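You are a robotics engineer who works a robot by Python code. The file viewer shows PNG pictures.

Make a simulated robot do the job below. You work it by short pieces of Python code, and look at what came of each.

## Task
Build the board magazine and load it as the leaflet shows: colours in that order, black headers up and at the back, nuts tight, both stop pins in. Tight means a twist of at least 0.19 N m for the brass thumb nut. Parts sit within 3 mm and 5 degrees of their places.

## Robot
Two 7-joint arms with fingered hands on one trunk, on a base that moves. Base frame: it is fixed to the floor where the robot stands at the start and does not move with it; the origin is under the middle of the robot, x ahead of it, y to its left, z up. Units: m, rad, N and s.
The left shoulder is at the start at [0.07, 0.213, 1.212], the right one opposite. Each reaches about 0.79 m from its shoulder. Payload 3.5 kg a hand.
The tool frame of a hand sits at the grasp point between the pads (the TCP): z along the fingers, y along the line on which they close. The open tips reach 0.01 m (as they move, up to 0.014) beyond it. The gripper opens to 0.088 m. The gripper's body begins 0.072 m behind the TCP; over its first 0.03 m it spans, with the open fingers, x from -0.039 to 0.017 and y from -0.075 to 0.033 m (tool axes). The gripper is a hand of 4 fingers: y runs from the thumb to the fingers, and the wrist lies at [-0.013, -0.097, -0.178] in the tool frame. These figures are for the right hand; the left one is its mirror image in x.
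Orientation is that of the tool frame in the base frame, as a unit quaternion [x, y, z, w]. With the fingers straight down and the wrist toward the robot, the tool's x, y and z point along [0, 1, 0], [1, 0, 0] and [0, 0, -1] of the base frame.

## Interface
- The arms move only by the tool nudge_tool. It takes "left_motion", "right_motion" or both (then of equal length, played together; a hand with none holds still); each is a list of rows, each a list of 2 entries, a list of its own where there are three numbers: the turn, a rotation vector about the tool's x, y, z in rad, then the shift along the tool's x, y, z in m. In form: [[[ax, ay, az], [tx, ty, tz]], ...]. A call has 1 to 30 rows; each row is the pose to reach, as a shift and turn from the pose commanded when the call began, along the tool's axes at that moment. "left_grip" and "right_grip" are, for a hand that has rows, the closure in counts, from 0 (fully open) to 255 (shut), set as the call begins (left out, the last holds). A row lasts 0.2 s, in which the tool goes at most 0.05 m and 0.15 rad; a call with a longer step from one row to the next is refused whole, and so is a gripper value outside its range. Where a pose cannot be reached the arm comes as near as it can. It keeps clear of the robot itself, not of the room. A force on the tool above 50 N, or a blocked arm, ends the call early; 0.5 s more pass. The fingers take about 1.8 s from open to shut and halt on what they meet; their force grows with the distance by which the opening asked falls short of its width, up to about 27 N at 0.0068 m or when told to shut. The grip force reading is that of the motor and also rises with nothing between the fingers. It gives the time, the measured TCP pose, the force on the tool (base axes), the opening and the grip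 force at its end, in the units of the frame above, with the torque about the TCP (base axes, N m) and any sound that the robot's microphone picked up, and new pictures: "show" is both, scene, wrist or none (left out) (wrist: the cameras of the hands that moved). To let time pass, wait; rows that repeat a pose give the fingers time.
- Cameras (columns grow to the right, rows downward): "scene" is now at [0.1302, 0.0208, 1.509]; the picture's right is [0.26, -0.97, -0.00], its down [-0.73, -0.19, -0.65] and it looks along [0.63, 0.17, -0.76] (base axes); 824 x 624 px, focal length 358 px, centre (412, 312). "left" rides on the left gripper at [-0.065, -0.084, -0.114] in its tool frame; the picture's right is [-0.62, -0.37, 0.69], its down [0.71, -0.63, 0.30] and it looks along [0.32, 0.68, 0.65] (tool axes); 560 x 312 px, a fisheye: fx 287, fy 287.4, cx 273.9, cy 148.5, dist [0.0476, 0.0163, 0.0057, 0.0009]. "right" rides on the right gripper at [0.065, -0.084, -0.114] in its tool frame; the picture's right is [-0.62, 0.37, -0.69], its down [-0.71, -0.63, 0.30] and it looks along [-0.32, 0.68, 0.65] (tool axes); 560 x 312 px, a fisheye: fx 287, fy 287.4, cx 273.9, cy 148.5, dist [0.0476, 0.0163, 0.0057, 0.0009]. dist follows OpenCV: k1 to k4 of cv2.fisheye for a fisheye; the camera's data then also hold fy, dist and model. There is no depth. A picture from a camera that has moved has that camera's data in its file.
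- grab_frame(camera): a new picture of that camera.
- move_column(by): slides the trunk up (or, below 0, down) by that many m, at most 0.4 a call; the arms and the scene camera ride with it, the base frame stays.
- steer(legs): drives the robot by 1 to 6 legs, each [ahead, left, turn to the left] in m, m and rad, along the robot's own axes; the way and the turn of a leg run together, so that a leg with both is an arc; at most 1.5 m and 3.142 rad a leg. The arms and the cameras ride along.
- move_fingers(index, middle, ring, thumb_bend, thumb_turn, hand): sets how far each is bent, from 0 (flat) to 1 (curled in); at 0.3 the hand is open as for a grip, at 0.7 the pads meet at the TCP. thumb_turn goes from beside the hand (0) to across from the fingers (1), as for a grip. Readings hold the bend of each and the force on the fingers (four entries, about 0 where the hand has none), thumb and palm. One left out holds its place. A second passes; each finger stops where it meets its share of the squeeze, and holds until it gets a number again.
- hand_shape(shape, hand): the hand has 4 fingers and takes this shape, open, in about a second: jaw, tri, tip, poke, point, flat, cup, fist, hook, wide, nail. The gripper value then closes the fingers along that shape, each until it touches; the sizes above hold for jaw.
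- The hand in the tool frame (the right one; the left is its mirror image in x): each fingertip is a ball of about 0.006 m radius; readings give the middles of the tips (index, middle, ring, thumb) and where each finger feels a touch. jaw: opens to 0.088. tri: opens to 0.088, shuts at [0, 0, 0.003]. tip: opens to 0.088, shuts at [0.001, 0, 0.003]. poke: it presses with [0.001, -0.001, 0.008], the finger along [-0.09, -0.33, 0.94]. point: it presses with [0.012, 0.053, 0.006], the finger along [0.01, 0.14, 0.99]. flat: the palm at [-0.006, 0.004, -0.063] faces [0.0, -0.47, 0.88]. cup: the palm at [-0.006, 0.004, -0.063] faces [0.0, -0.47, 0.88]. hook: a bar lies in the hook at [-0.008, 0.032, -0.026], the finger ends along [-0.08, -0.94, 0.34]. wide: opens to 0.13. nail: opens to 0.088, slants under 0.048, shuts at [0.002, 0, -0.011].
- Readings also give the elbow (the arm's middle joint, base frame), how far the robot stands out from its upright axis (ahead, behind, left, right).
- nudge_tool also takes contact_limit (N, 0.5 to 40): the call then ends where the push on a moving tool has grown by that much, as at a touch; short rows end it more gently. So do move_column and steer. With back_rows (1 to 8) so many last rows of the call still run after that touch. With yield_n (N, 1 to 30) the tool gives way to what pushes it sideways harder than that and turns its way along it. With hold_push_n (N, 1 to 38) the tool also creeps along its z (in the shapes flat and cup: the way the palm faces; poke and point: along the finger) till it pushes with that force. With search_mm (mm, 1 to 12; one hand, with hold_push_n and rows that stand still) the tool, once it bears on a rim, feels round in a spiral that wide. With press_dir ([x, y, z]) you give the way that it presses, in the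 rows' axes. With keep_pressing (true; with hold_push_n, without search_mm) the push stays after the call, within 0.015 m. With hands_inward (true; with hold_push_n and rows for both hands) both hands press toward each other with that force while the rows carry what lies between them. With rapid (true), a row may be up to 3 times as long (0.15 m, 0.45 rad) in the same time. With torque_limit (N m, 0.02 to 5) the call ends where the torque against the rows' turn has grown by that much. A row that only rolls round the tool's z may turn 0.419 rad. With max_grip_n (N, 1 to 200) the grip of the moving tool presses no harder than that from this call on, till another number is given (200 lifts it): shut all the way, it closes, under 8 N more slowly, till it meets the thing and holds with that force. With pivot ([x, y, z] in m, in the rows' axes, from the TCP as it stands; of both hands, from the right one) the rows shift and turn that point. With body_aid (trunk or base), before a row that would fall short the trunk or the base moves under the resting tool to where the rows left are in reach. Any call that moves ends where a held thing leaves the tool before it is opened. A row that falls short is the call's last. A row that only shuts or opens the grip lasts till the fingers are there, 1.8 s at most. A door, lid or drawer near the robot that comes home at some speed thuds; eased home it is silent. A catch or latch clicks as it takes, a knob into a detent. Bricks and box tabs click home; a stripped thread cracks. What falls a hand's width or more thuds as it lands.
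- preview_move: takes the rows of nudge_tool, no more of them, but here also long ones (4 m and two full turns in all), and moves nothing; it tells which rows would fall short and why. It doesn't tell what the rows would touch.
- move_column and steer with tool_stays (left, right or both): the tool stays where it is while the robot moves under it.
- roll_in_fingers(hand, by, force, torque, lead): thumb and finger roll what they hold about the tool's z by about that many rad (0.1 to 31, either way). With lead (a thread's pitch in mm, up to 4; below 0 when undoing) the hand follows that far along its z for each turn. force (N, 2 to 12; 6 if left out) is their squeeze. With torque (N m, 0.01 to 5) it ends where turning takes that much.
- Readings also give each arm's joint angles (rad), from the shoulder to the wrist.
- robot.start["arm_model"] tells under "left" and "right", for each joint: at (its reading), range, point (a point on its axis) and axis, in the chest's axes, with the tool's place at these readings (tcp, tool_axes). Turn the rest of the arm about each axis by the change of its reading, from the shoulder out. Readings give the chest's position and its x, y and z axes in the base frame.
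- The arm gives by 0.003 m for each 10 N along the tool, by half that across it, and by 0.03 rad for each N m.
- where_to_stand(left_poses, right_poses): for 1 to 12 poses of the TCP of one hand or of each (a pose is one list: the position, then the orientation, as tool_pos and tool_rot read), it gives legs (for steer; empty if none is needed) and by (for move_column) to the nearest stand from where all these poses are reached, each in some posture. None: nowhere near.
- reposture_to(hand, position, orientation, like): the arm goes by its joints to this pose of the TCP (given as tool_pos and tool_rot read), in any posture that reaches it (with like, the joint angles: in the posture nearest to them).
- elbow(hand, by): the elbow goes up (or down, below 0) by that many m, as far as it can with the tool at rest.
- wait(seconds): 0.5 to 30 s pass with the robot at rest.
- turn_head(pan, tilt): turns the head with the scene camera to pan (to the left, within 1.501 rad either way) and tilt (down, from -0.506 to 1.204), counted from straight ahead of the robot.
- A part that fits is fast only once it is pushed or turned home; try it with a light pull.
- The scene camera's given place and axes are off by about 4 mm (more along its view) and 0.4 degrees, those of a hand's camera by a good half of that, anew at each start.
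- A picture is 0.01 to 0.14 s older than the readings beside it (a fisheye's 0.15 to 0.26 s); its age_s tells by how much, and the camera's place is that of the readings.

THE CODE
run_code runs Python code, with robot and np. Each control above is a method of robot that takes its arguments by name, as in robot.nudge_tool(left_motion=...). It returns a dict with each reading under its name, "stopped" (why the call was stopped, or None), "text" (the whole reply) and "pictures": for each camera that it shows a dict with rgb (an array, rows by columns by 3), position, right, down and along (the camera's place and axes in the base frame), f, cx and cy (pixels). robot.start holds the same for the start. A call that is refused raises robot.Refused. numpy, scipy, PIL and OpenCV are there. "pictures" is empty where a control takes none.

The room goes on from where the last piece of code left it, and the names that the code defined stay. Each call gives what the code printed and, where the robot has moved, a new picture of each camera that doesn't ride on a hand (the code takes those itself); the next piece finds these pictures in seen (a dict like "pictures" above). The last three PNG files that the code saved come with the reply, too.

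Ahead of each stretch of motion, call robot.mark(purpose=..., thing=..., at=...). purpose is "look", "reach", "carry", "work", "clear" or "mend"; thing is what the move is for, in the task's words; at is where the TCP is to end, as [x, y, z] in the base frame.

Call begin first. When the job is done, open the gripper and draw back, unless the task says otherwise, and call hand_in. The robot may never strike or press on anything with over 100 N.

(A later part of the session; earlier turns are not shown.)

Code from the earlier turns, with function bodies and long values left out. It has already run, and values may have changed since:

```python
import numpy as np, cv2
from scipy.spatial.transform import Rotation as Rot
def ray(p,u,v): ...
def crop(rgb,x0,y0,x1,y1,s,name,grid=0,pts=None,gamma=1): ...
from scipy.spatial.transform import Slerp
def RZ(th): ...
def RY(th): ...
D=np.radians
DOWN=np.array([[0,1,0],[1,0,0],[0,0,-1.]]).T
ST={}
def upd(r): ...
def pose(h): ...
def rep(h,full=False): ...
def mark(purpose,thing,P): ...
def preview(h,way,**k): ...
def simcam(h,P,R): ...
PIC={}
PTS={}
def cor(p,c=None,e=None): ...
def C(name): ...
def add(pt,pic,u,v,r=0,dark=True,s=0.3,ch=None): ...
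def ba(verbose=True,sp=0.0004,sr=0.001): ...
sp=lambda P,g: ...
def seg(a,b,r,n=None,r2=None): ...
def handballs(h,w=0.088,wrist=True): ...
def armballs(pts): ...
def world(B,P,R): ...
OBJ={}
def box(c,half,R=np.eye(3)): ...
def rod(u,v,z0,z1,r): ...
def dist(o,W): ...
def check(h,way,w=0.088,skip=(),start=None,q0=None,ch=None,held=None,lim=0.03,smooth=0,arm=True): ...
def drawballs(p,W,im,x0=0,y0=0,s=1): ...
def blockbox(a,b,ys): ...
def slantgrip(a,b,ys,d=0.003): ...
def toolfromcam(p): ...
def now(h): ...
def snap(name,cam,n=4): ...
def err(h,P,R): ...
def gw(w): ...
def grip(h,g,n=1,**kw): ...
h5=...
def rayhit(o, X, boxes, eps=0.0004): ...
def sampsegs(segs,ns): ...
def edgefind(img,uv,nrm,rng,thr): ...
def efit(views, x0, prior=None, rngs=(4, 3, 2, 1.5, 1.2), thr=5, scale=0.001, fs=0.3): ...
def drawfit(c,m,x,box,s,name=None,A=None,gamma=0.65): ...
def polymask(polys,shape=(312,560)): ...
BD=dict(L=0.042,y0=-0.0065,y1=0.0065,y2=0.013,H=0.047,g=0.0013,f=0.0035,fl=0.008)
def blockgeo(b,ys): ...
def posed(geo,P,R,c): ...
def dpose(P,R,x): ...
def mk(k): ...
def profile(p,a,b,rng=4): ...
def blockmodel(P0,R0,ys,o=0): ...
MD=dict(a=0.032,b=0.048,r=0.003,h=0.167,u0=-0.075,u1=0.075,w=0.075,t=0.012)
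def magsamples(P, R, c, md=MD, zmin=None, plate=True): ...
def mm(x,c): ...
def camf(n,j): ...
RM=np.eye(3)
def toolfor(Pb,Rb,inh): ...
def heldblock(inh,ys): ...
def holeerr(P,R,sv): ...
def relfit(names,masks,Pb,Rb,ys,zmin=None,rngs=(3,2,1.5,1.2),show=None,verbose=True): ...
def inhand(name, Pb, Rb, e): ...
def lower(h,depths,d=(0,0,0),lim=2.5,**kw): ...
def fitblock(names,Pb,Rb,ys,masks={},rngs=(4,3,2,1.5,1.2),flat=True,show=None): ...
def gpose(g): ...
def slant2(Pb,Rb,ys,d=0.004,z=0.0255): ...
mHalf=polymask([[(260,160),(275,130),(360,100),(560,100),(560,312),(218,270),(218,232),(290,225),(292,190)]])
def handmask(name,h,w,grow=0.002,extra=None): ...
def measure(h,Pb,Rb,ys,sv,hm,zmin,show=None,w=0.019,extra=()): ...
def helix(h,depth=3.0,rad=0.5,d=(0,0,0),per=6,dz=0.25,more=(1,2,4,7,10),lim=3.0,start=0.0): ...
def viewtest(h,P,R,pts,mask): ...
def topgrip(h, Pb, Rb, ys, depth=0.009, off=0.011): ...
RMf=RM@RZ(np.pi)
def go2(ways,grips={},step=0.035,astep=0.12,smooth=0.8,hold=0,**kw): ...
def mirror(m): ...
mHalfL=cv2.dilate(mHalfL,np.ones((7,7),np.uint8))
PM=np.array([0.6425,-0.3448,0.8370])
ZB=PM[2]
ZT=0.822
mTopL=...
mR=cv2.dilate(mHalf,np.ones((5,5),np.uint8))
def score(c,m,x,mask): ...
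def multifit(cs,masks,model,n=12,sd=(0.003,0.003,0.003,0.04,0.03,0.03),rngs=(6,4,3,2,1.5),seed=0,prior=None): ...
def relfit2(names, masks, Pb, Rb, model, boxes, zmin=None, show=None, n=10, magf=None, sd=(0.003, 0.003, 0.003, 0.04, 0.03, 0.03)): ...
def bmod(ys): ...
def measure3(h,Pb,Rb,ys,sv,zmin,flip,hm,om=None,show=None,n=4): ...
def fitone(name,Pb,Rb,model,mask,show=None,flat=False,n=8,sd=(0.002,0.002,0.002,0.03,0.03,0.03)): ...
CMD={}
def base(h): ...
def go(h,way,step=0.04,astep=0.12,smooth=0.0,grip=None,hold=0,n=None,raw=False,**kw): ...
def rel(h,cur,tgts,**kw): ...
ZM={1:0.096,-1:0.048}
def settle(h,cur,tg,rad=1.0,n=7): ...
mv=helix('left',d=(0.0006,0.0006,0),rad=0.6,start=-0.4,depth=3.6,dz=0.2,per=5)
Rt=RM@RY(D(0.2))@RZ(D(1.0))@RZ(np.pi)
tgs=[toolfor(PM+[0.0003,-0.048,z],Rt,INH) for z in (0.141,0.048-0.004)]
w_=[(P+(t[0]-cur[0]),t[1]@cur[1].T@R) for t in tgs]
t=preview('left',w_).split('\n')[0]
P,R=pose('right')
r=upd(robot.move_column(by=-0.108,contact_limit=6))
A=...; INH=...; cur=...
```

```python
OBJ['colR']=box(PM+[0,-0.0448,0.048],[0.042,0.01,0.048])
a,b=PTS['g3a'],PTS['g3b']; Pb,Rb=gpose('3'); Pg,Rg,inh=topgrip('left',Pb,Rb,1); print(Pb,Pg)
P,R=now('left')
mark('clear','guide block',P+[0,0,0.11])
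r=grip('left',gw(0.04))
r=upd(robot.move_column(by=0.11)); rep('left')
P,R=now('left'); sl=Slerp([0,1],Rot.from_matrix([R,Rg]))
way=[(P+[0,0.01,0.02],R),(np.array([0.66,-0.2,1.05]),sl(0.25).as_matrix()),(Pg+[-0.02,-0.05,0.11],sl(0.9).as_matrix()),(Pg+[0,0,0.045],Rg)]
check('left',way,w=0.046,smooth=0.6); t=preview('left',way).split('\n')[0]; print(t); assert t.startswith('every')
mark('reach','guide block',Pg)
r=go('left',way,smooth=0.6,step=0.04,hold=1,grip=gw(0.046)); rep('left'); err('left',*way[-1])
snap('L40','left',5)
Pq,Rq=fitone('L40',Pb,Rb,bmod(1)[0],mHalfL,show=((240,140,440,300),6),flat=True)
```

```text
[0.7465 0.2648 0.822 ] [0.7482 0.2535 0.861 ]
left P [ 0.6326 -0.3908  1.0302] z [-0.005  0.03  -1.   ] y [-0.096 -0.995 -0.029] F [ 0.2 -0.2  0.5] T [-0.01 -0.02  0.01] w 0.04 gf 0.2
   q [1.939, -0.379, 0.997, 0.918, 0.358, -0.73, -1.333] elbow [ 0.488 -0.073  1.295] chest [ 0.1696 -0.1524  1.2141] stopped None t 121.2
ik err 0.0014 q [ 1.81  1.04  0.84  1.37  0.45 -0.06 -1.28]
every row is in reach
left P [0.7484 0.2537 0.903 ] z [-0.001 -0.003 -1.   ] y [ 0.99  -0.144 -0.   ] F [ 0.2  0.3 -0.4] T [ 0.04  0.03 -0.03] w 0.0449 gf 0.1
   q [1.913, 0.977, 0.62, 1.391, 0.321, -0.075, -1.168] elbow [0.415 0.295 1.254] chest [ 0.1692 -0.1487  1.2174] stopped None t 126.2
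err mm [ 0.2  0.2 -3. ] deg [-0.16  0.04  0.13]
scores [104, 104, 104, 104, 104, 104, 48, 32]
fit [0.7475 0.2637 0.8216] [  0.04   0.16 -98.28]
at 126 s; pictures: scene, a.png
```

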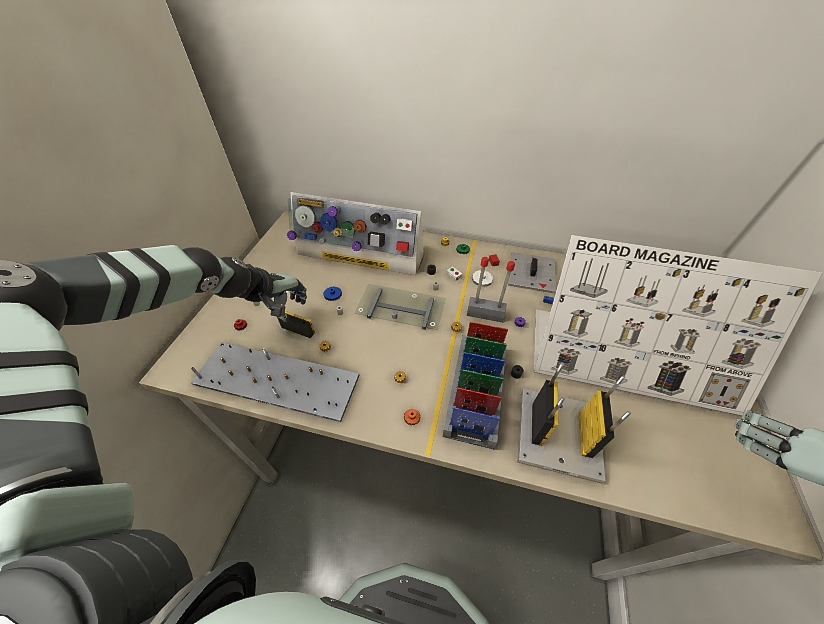

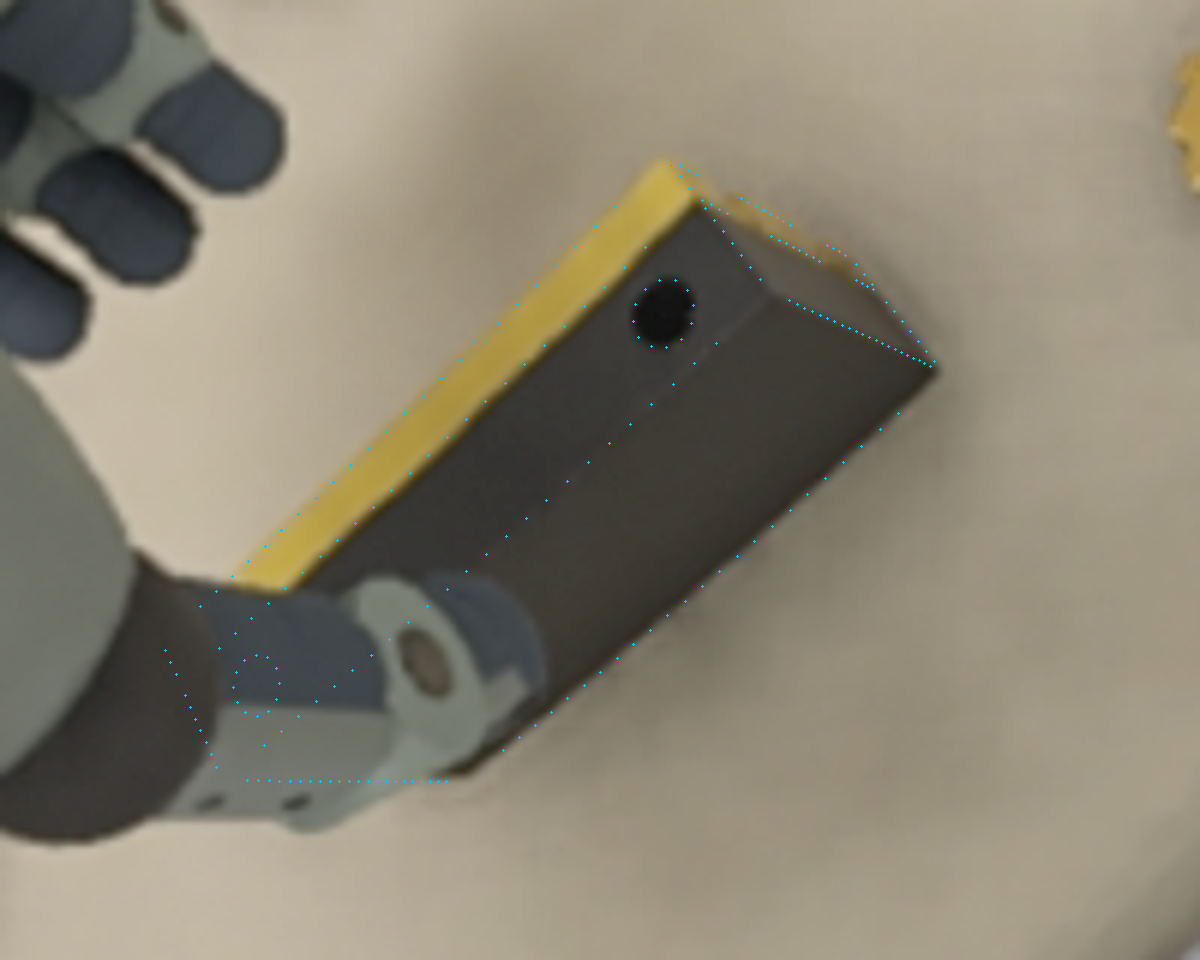

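```python
Pb,Rb=np.array([0.747,0.264,ZT]),RZ(D(-98.4)); Pg,Rg,inh=topgrip('left',Pb,Rb,1,off=0.005)
r=go('left',[(Pg,Rg)],step=0.016,hold=1); now('left'); err('left',Pg,Rg)
r=grip('left',255,n=2); rep('left'); print(r['left_finger forces'],r['left_touch'])
assert 0.006<r['left_gripper_width']<0.022
inh=(inh[0]+[0,-0.003,0],RZ(D(-2.5))@inh[1])
Ph,Rh=toolfor(PM+[0,0.048,0.1652+0.009],RMf,inh)
P,R=now('left'); sl=Slerp([0,1],Rot.from_matrix([R,Rh]))
way=[(P+[0,0,0.07],R),(np.array([0.70,0.05,1.03]),sl(0.35).as_matrix()),(Ph+[0.005,0.05,0.025],sl(0.95).as_matrix()),(Ph,Rh)]
OBJ.pop('g3'); check('left',way,w=0.02,held=heldblock(inh,1),smooth=0.8,skip=['table']); t=preview('left',way+[(Ph-[0,0,0.08],Rh)]).split('\n')[0]; print(t); assert t.startswith('every')
mark('carry','guide block',Ph-[0,0,0.078])
r=go('left',way,step=0.035,smooth=0.8,hold=3); rep('left'); print(r['left_mean force'],r['left_finger forces'],r['left_touch'])
snap('L41','left',5); snap('R41','right',5); snap('S41','scene',5); err('left',Ph,Rh); cnt=[41]
P,R=PIC['L41']['tool']; Pb,Rb=P+R@inh[0],R@inh[1]; ZM={1:0.096,-1:0.096}
SHOW3=[((200,100,460,312),4),((240,0,400,130),6),((530,330,640,440),6)]
A,x,cs=relfit2(['L41','R41','S41'],dict(L41=mTopL,R41=mR|handmask('R41','left',0.02),S41=handmask('S41','left',0.02)),Pb,Rb,*bmod(1),zmin=ZM,show=SHOW3,n=12,sd=(0.002,0.003,0.002,0.05,0.03,0.05)); holeerr(A[0],A[1]@RZ(np.pi),1)
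INH,cur=inhand('L41',*A,x[6:12]); print(INH[0],inh[0])
```

```text
err mm [1.7 0.8 0.7] deg [-0.17 -0.13  0.21]
left P [0.7496 0.2602 0.8595] z [-0.001 -0.003 -1.   ] y [ 0.99  -0.144 -0.   ] F [-1.1  0.3 -0.5] T [ 0.04 -0.04  0.01] w 0.0125 gf 27.1
   q [1.761, 0.934, 0.623, 1.29, 0.199, -0.082, -1.157] elbow [0.429 0.292 1.232] chest [ 0.1693 -0.1486  1.2174] stopped None t 129.3
[18.0, 6.6, 4.0, 0.0, 26.9, 0.0] [[-0.0086, 0.0088, 0.0025], [0.0078, 0.0076, 0.0018], [0.0226, 0.0069, 0.0002], [-0.0023, -0.0108, 0.0018]]
ik err 0.0002 q [ 2.04 -0.05  1.02  1.33  0.34 -0.58 -1.34]
    rodFL (0.0075, 1.0, [-0.029, -0.002, 0.03])
    rodBL (0.0075, 1.0, [0.039, -0.005, 0.03])
every row is in reach
left P [ 0.6329 -0.3012  1.0494] z [-0.004  0.003 -1.   ] y [-0.043 -0.999 -0.003] F [ 0.2 -0.1 -1.7] T [-0.02 -0.02 -0.01] w 0.0112 gf 26.5
   q [2.047, -0.028, 1.04, 1.381, 0.353, -0.559, -1.34] elbow [0.503 0.028 1.334] chest [ 0.1689 -0.151   1.2159] stopped None t 134.7
[0.24, -0.18, -0.96] [16.3, 6.9, 5.1, 0.0, 25.3, 0.1] [[-0.0047, 0.0094, 0.0034], [0.0089, 0.0076, 0.0027], [0.0229, 0.007, 0.0005], [0.001, -0.0123, 0.002]]
err mm [-5.4 -0.3  1.1] deg [-0.15  0.28  0.05]
scores [244, 244, 243, 243, 243, 243, 232, 222, 156, 148, 143, 137]
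med 0.186 n [181, 149, 220, 147, 231, 128] cam err [ 0.8 -2.1 -1.8 -2.   1.3 -4.  -2.3 -0.7 -5.1  6.4 -9.1 -1.  -2.8 -7.6  0.2  6.6 -2.  10.5] sd [0.08 0.1  0.16 1.89 1.43 1.66]
  hole -1 [-5.71 -3.47  7.89]  hole 1 [-5.73 -2.16  8.7 ]  euler [-0.45 -0.72  1.17]
[ 0.0046 -0.0066  0.0391] [ 0.005  -0.0063  0.039 ]
at 135 s; pictures: scene, a.png, b.png, c.png
```

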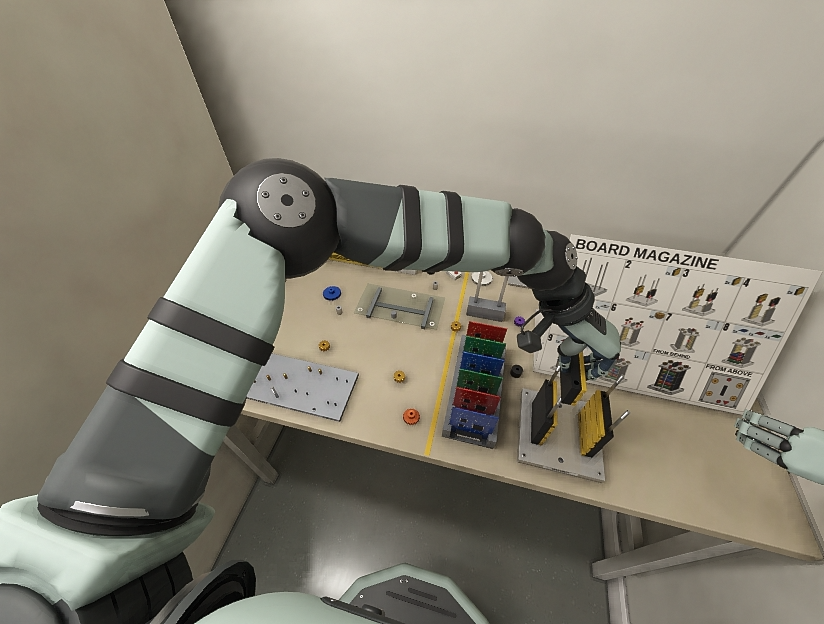

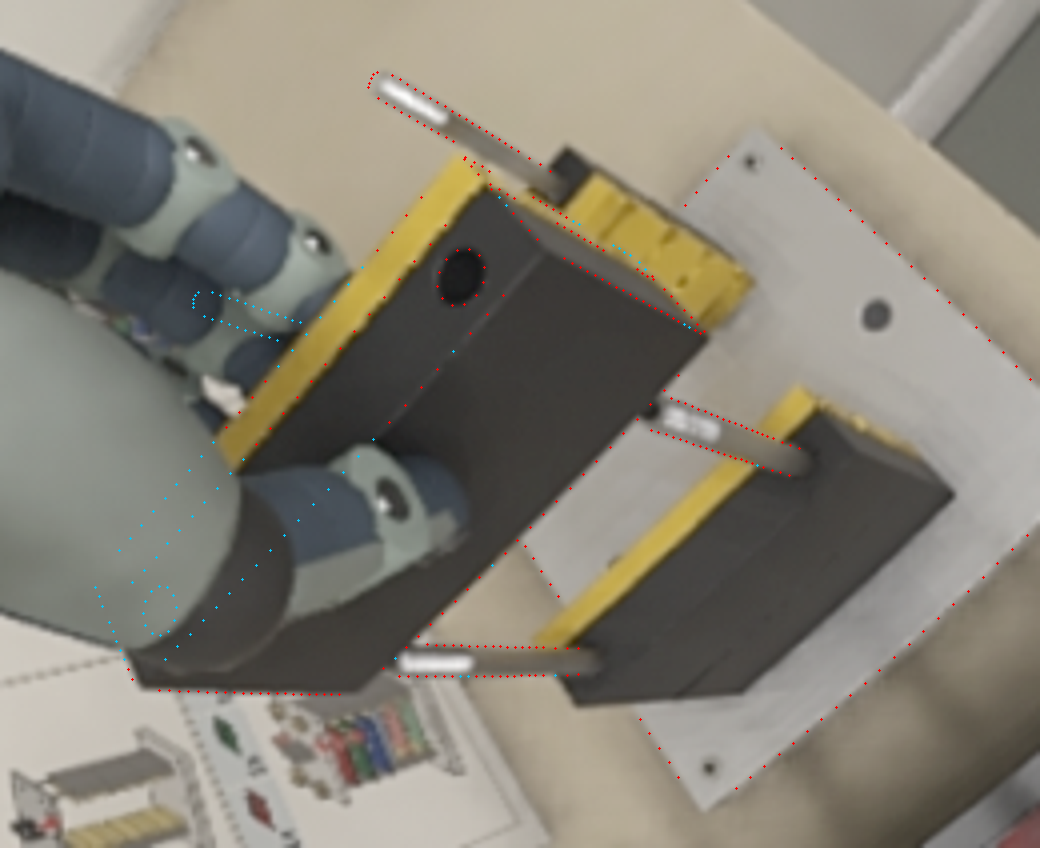

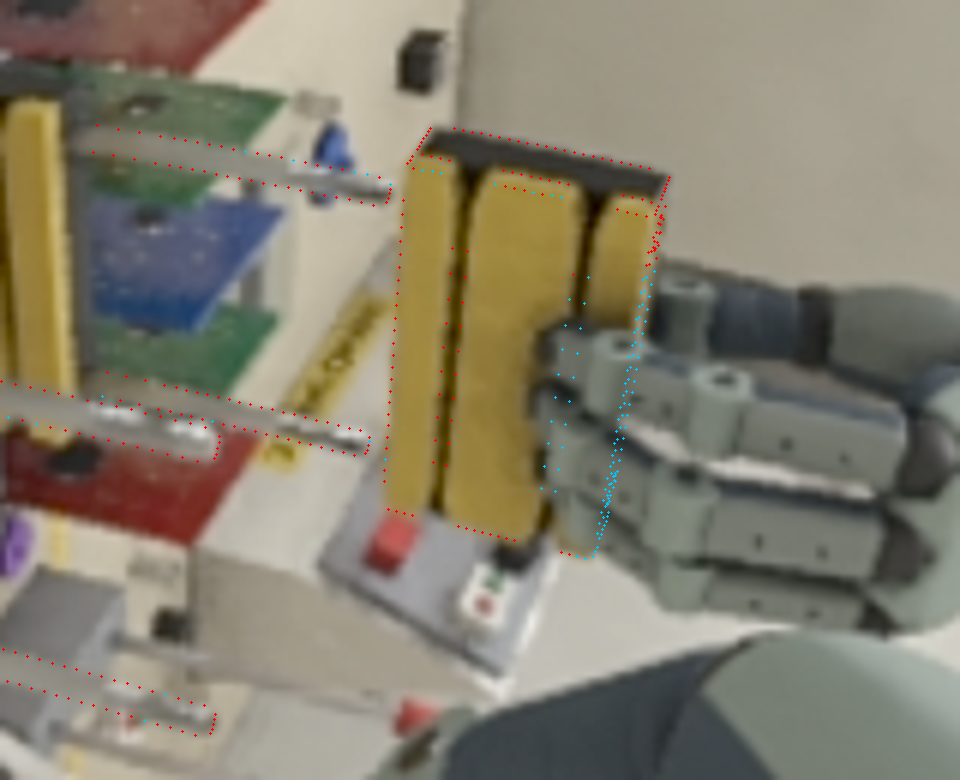

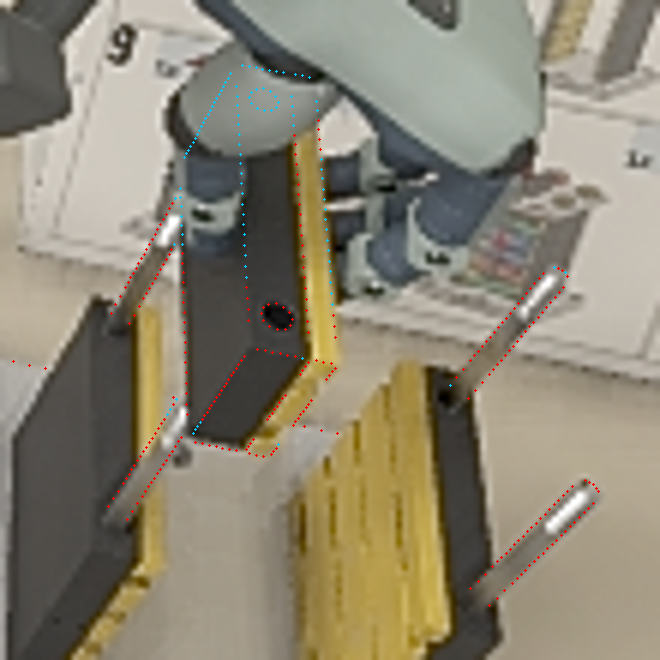

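```python
h5=h5.replace("if prior is not None: r.append(0.3*np.atleast_1d(prior(x)))","if prior is not None: r.append(np.tile(0.3*np.atleast_1d(prior(x))/4,16))").replace("med=np.median(np.abs(s.fun))","med=np.median(np.abs(s.fun[:sum(len(a[0]) for a in A)]))")
_bd=dict(BD); exec(h5); BD.update(_bd); open('h5.py','w').write(h5)
A,x,cs=relfit2(['L41','R41','S41'],dict(L41=mTopL,R41=mR|handmask('R41','left',0.02),S41=handmask('S41','left',0.02)),*A,*bmod(1),zmin=ZM,show=SHOW3,n=2); holeerr(A[0],A[1]@RZ(np.pi),1)
INH,cur=inhand('L41',*A,x[6:12]); print(INH[0],inh[0]); print(base('left')[0]-pose('left')[0])
```

```text
scores [245, 245]
med 0.2 n [180, 149, 219, 145, 227, 127] cam err [ 1.1 -1.9 -1.8 -2.9  2.  -4.4 -1.5 -0.1 -2.4  0.3 -5.3 -0.  -1.2 -5.2  0.1  4.8 -0.9  6.3] sd [0.09 0.1  0.2  2.01 1.43 1.74]
  hole -1 [-5.66 -3.2   8.09]  hole 1 [-5.68 -2.04  8.84]  euler [-0.58 -0.68  1.04]
[ 0.0045 -0.0067  0.0389] [ 0.005  -0.0063  0.039 ]
[ 0.0038  0.0002 -0.0008]
at 135 s; pictures: a.png, b.png, c.png
```

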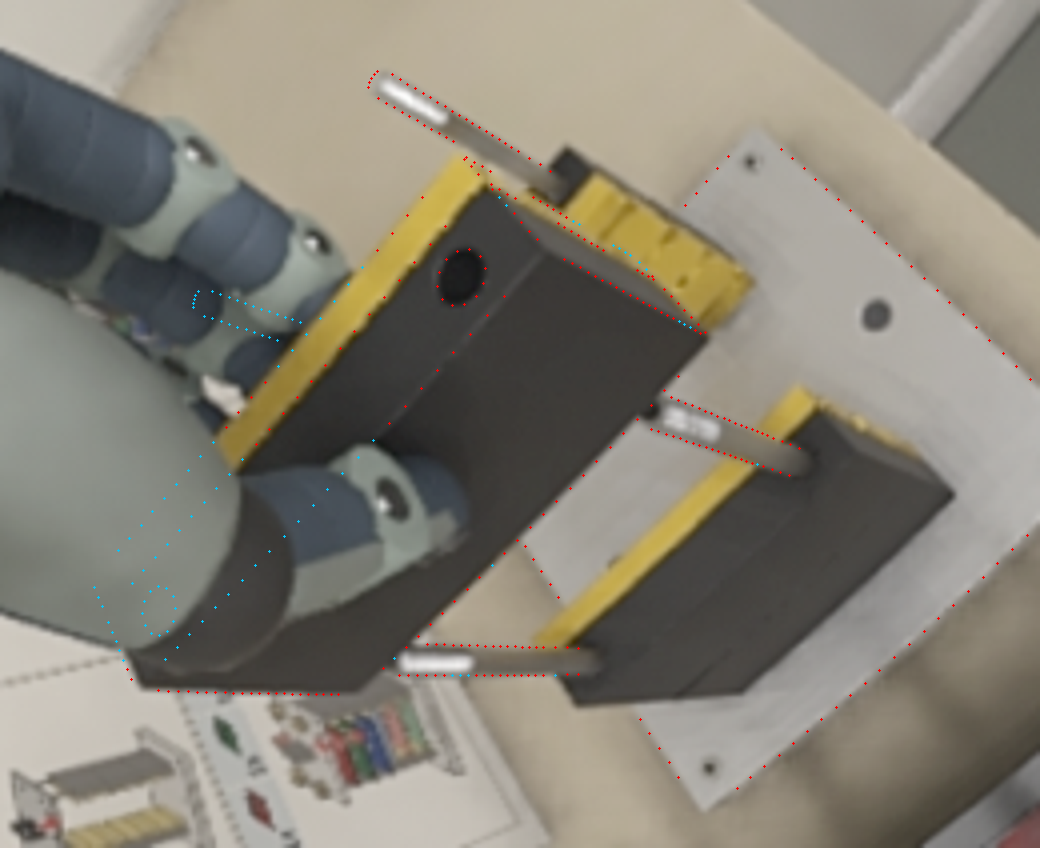

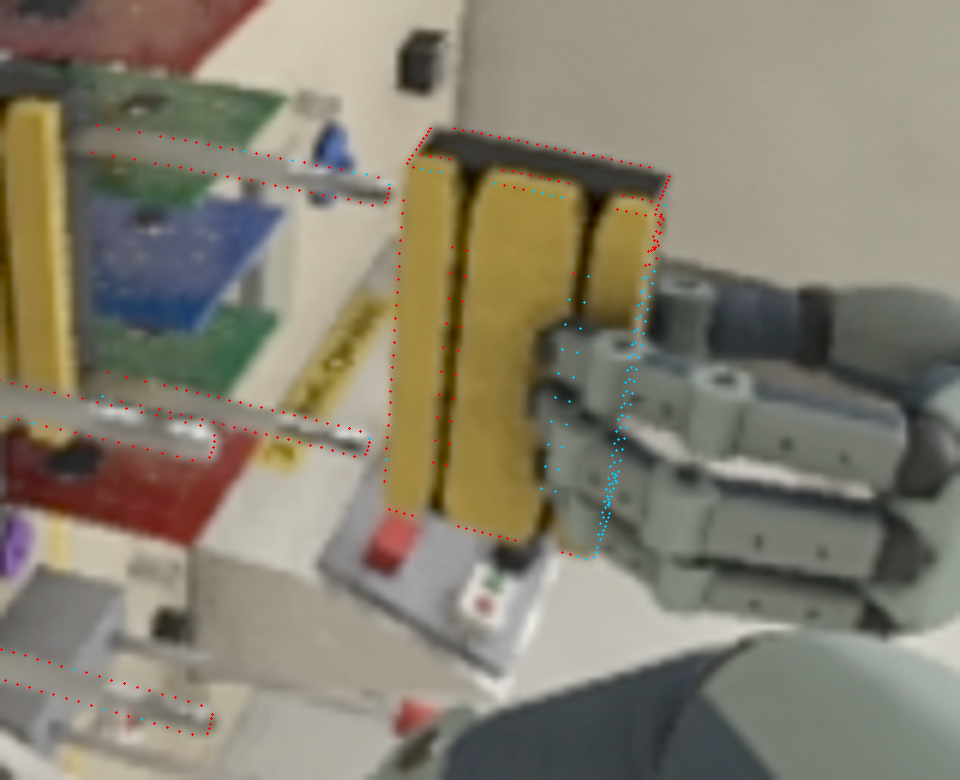

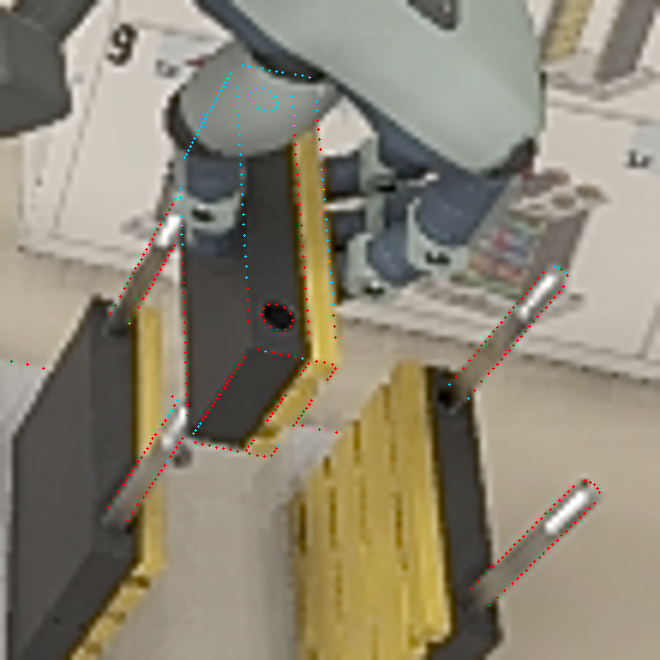

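```python
Pt,Rt=PM+[0.001,0.048,MD['h']+0.002],RM@RY(D(-0.3))@RZ(np.pi)
tg=toolfor(Pt,Rt,INH); print(tg[0]-cur[0])
r=rel('left',cur,[tg],n=2,hold=4); rep('left')
INH,cur,A=measure3('left',Pt,Rt,1,1,ZM,1,mTopL,mR,show=SHOW3)
```

```text
[ 0.0068  0.0023 -0.0065]
left P [ 0.6345 -0.2997  1.043 ] z [-0.012  0.011 -1.   ] y [-0.064 -0.998 -0.01 ] F [-0.5  0.1  0. ] T [-0.02  0.06  0.01] w 0.0112 gf 26.9
   q [2.035, -0.044, 1.025, 1.347, 0.347, -0.588, -1.361] elbow [0.505 0.024 1.33 ] chest [ 0.1691 -0.1513  1.2159] stopped None t 136.0
scores [330, 330, 330, 330]
med 0.148 n [171, 151, 206, 150, 211, 128] cam err [-0.1 -0.7  0.2 -0.2  0.3 -0.8 -1.5  0.6 -2.7  1.2 -5.1 -0.5  0.3  0.2 -1.1 -1.3  0.4  2.1] sd [0.08 0.09 0.18 1.67 1.42 1.38]
  hole -1 [-2.09  0.43  2.14]  hole 1 [-2.09  0.38  2.54]  euler [ 0.04 -0.35 -0.04]
at 136 s; pictures: scene, a.png, b.png, c.png
```

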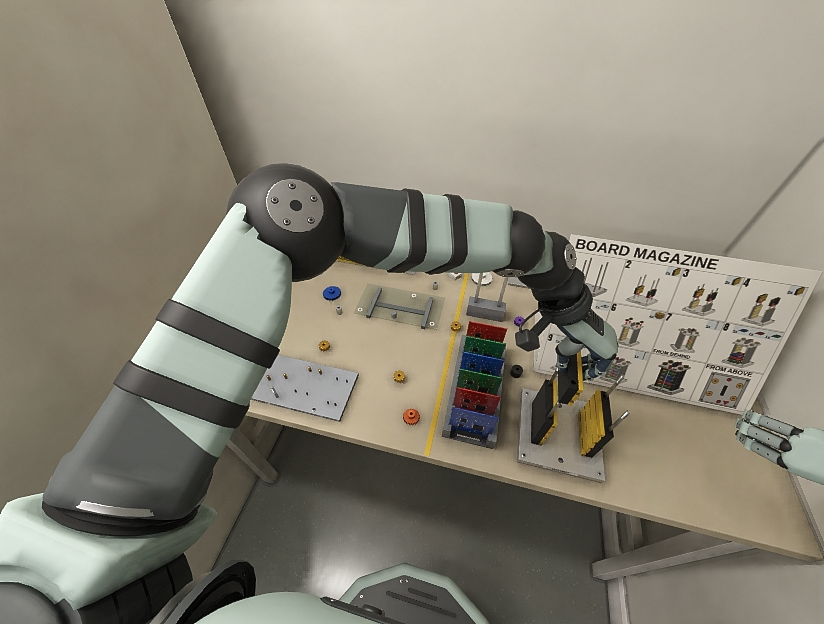

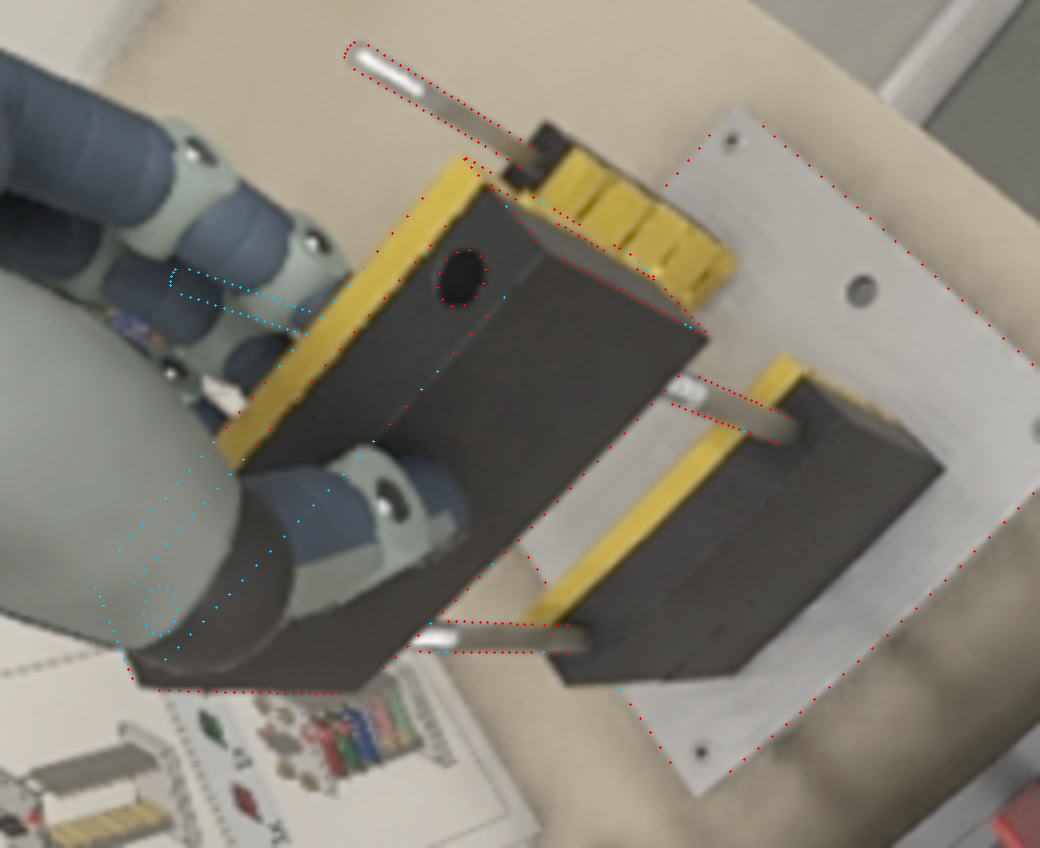

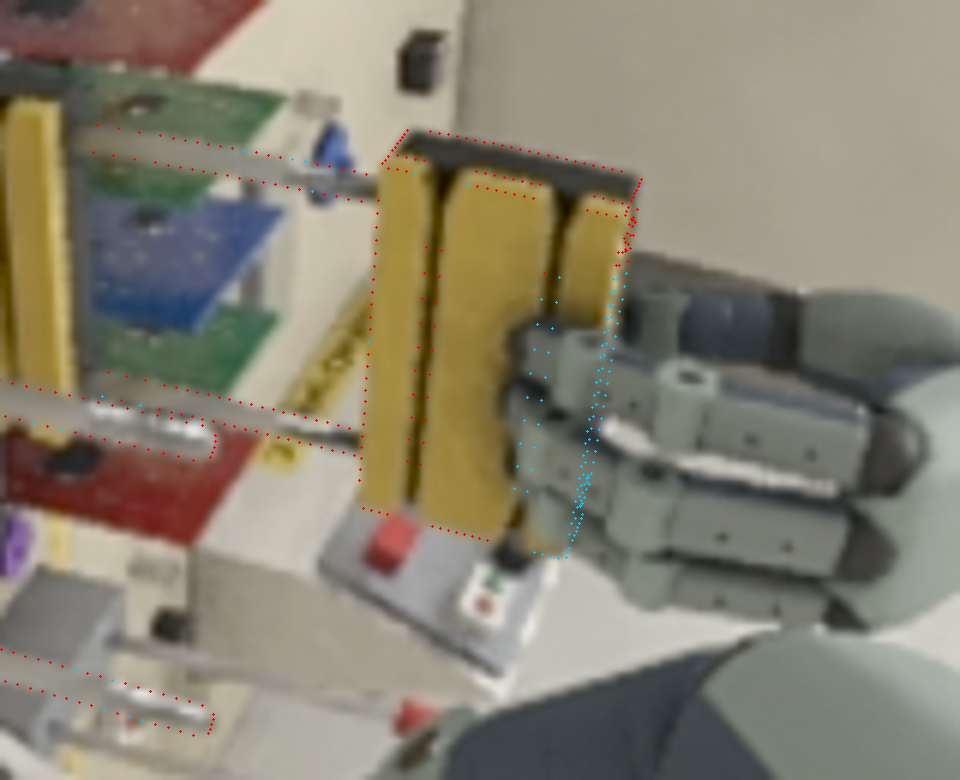

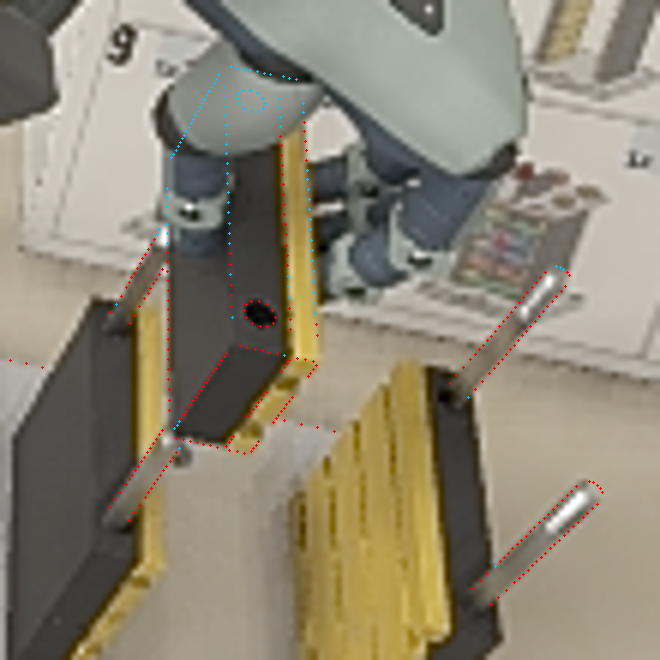

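```python
def base(h): return pose(h)
Pt,Rt=PM+[0,0.048,MD['h']+0.0015],A[1]
tg=toolfor(Pt,Rt,INH); print(tg[0]-cur[0])
r=rel('left',cur,[tg],n=1,hold=3); rep('left')
INH,cur,A=measure3('left',Pt,Rt,1,1,ZM,1,mTopL,mR,n=2)
```

```text
[ 0.0021 -0.0004 -0.0008]
left P [ 0.6373 -0.3001  1.0417] z [-0.012  0.011 -1.   ] y [-0.064 -0.998 -0.01 ] F [ 0.4 -0.1 -1. ] T [ 0.01 -0.    0.03] w 0.0112 gf 26.9
   q [2.03, -0.049, 1.019, 1.335, 0.344, -0.593, -1.365] elbow [0.508 0.022 1.333] chest [ 0.1689 -0.1513  1.2159] stopped None t 136.9
scores [326, 326]
med 0.145 n [175, 147, 208, 145, 213, 123] cam err [-0.1 -0.7  1.3 -0.7  0.9 -2.9 -1.1  0.6 -2.9  1.3 -4.9 -0.4  0.2  0.6 -1.1 -1.7  0.2  2.1] sd [0.08 0.09 0.18 1.67 1.41 1.41]
  hole -1 [-0.06  0.29  1.06]  hole 1 [-0.06  0.43  1.52]  euler [ 0.24 -0.41  0.13]
at 137 s; pictures: scene
```

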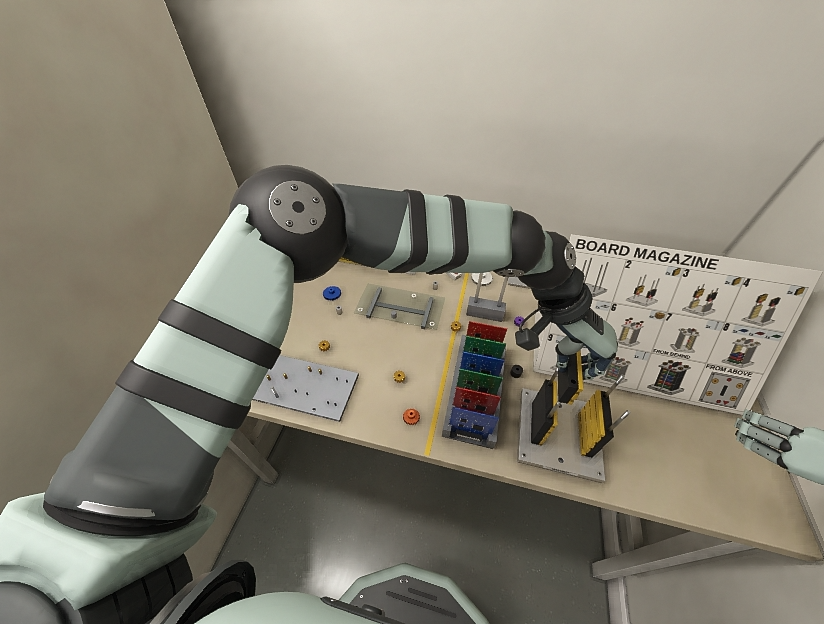

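```python
mv=helix('left',d=(0,-0.0003,0),rad=0.45,start=0.0,depth=3.0)
INH,cur,A=measure3('left',PM+[0,0.048,MD['h']+0.0013+mv[2]],Rt,1,1,ZM,1,mTopL,mR,n=3)
if not ST['stopped'] and A[0][2]<ZB+MD['h']-0.006:
    Rt=Slerp([0,1],Rot.from_matrix([A[1],RMf]))(0.6).as_matrix()
    tgs=[toolfor(PM+[0,0.048,z],Rt,INH) for z in (0.143,0.096-0.004)]
    r=rel('left',cur,tgs,step=0.006,contact_limit=6); rep('left')
    INH,cur,A=measure3('left',PM+[0,0.048,0.096+max(0,pose('left')[0][2]-0.972)],Rt,1,1,{1:0.15,-1:0.096},1,mTopL,mR,n=3,show=[((200,100,460,312),4),((120,0,340,130),6)])
    print('bottom above base',A[0][2]-ZB)
```

```text
left P [ 0.6379 -0.3001  1.0266] z [-0.012  0.011 -1.   ] y [-0.064 -0.998 -0.01 ] F [ 0.4 -0.1 -1. ] T [0.02 0.02 0.01] w 0.0112 gf 27.1
   q [2.005, -0.052, 1.004, 1.337, 0.33, -0.571, -1.375] elbow [0.51  0.021 1.326] chest [ 0.169  -0.1512  1.2159] stopped None t 140.8
moved [ -0.6865   0.3166 -12.5441]
scores [324, 324, 324]
med 0.144 n [149, 148, 188, 142, 190, 128] cam err [ 0.7 -0.8 -0.5 -2.1  1.6 -2.  -0.8  0.4 -2.6  0.5 -4.5  1.1  0.4  0.2 -0.8 -1.   0.3  2. ] sd [0.08 0.09 0.18 1.7  1.48 1.41]
  hole -1 [ -0.19   0.03 -13.35]  hole 1 [ -0.2    0.71 -12.85]  euler [ 0.12 -0.45  0.6 ]
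STOPPED stopped in row 11 (left hand): the force on the tool changed by as much as was asked; the commanded pose now lies on the row's line, as far along as the tool got
left P [ 0.6382 -0.302   0.9711] z [-0.018  0.01  -1.   ] y [-0.074 -0.997 -0.009] F [ 1.5  2.1 -0.2] T [ 0.05  0.02 -0.04] w 0.0109 gf 26.8
   q [1.894, -0.089, 0.937, 1.297, 0.274, -0.517, -1.419] elbow [0.522 0.014 1.29 ] chest [ 0.169  -0.1508  1.2158] stopped stopped in row 11 (left hand): the force on the tool changed by as much as was asked; the commanded pose now lies on the row's line, as far along as the tool got t 144.1
scores [238, 238, 238]
med 0.135 n [117, 121, 129, 116, 164, 121] cam err [ 0.5 -0.9 -0.7 -1.4  0.7 -2.3 -0.4 -0.3 -0.3 -1.1 -1.1  2.8  0.9  1.  -0.5 -1.5  0.9  0.8] sd [0.09 0.14 0.15 3.44 2.12 1.91]
  hole -1 [ -0.36  -0.18 -68.97]  hole 1 [ -0.36  -0.48 -68.84]  euler [-0.17 -0.12 -0.27]
bottom above base 0.09629753816495679
at 144 s; pictures: scene, a.png, b.png
```

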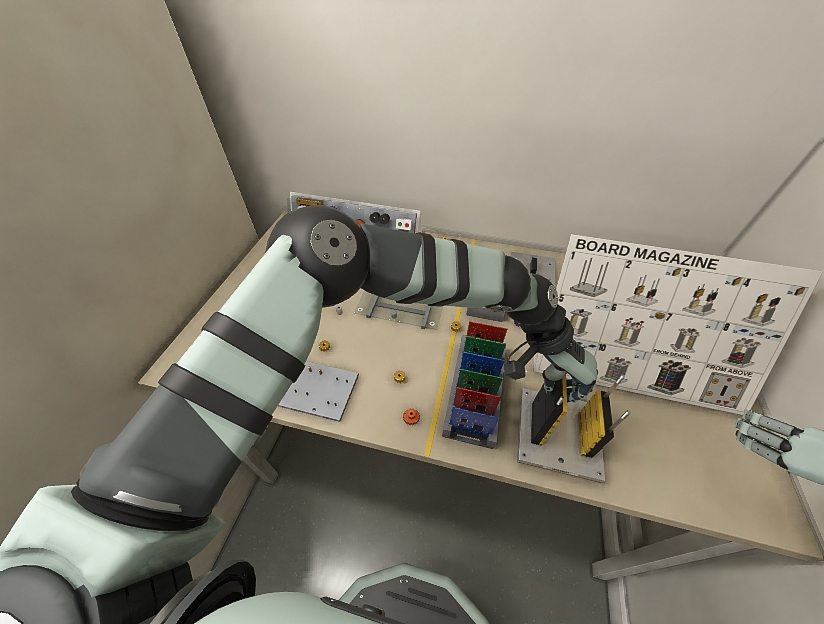

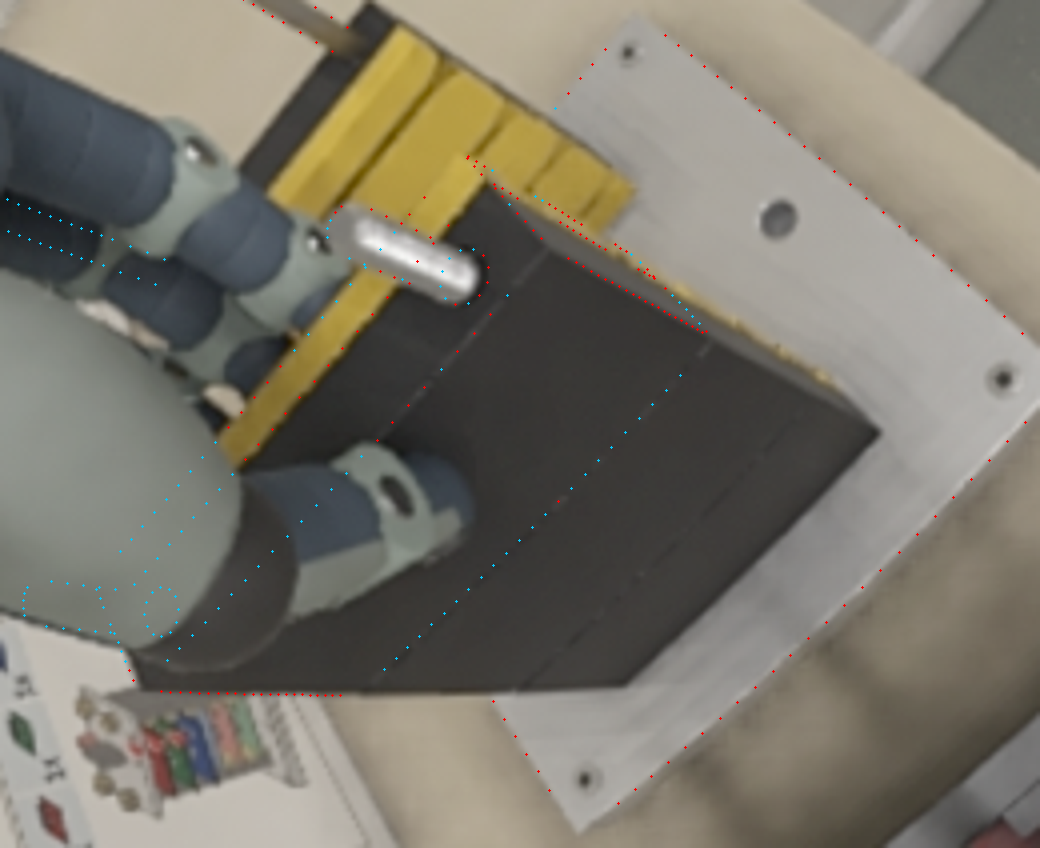

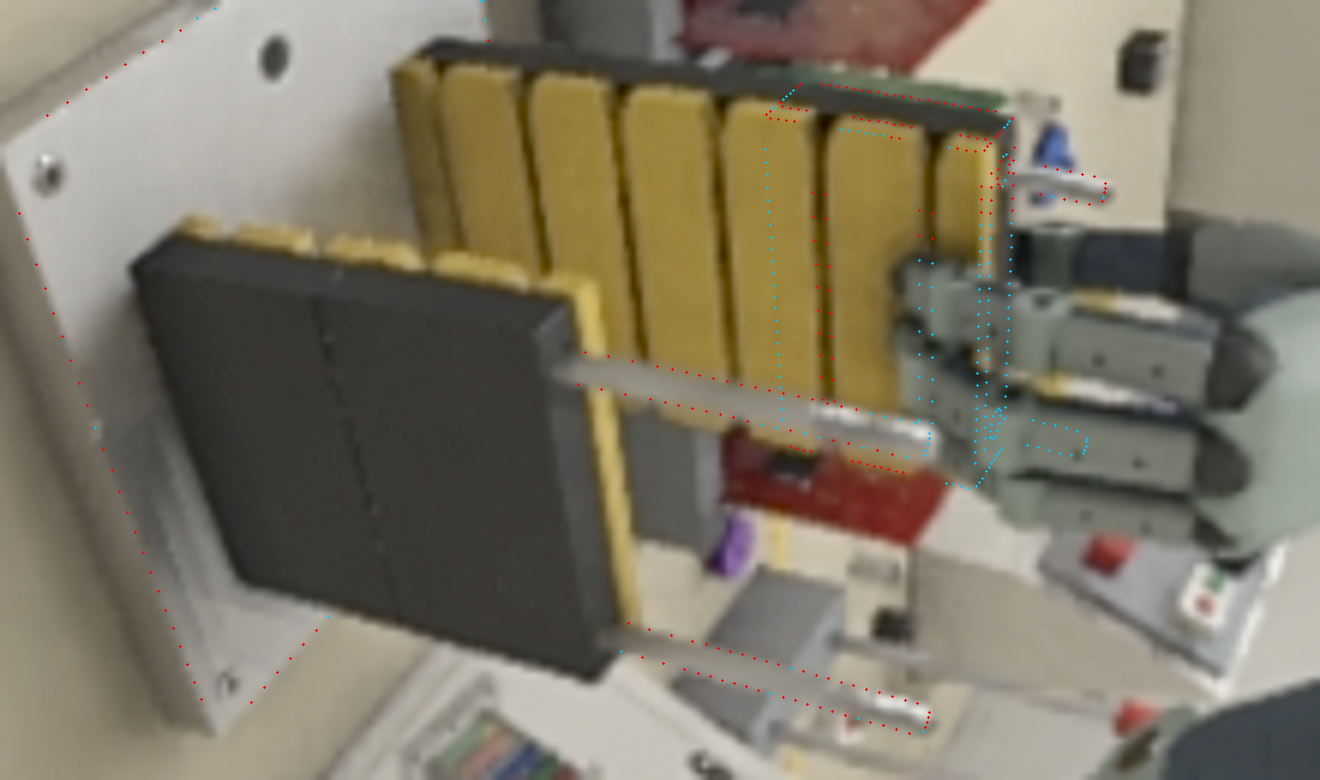

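```python
OBJ['colL']=box(PM+[0,0.0448,0.072],[0.042,0.01,0.072])
c=C('S21'); 
d=ray(c,570.5,233); t=(-0.295-c['position'][1])/d[1]; print('leaflet top left',c['position']+t*d)
crop(PIC['S21']['rgb'],490,225,610,380,8,'a.png',grid=10)
tp=np.array([[u,v,0.85] for u in(0.97,1.05,1.15) for v in(-0.33,-0.45,-0.57,-0.7)])
P,R=now('right')
for P_,yaw,al in(([0.88,-0.40,1.16],-90,35),([0.88,-0.40,1.17],-60,25),([0.88,-0.42,1.17],-45,20),([0.88,-0.5,1.17],-20,10),([0.88,-0.6,1.17],0,0)):
    R_=RY(-D(al))@RZ(D(yaw))@DOWN; cc=simcam('right',np.array(P_),R_)
    print(P_,yaw,al,viewtest('right',P_,R_,tp,mHalf),cc['position'].round(3))
    way=[(np.array([0.68,-0.5,1.14]),Slerp([0,1],Rot.from_matrix([R,R_]))(0.5).as_matrix()),(np.array(P_),R_)]
    check('right',way,w=0.046,lim=0.05)
```

```text
leaflet top left [ 0.9294 -0.295   1.0754]
[0.88, -0.4, 1.16] -90 35 (np.float64(0.92), array([ 54., 117.]), array([253., 320.]), np.float64(0.517)) [ 0.868 -0.316  1.29 ]
ik err 0.0002 q [ 2.12 -0.24 -0.    0.82  0.85 -0.66  1.26]
[0.88, -0.4, 1.17] -60 25 (np.float64(1.0), array([ 41., 145.]), array([261., 290.]), np.float64(0.525)) [ 0.844 -0.295  1.278]
ik err 0.0002 q [ 2.27 -0.22 -0.06  1.08  0.55 -0.45  0.93]
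[0.88, -0.42, 1.17] -45 20 (np.float64(0.92), array([ 46., 151.]), array([255., 259.]), np.float64(0.519)) [ 0.828 -0.315  1.271]
ik err 0.0002 q [ 2.32 -0.15 -0.11  1.16  0.36 -0.36  0.7 ]
[0.88, -0.5, 1.17] -20 10 (np.float64(0.92), array([11., 80.]), array([233., 255.]), np.float64(0.502)) [ 0.804 -0.411  1.272]
ik err 0.0001 q [ 2.28  0.11 -0.23  0.99 -0.04 -0.47  0.21]
[0.88, -0.6, 1.17] 0 0 (np.float64(1.0), array([32., 20.]), array([240., 232.]), np.float64(0.506)) [ 0.796 -0.536  1.283]
ik err 0.0279 q [ 2.    0.43  0.1   0.36  0.02 -0.98 -0.46]
at 144 s; pictures: a.png
```

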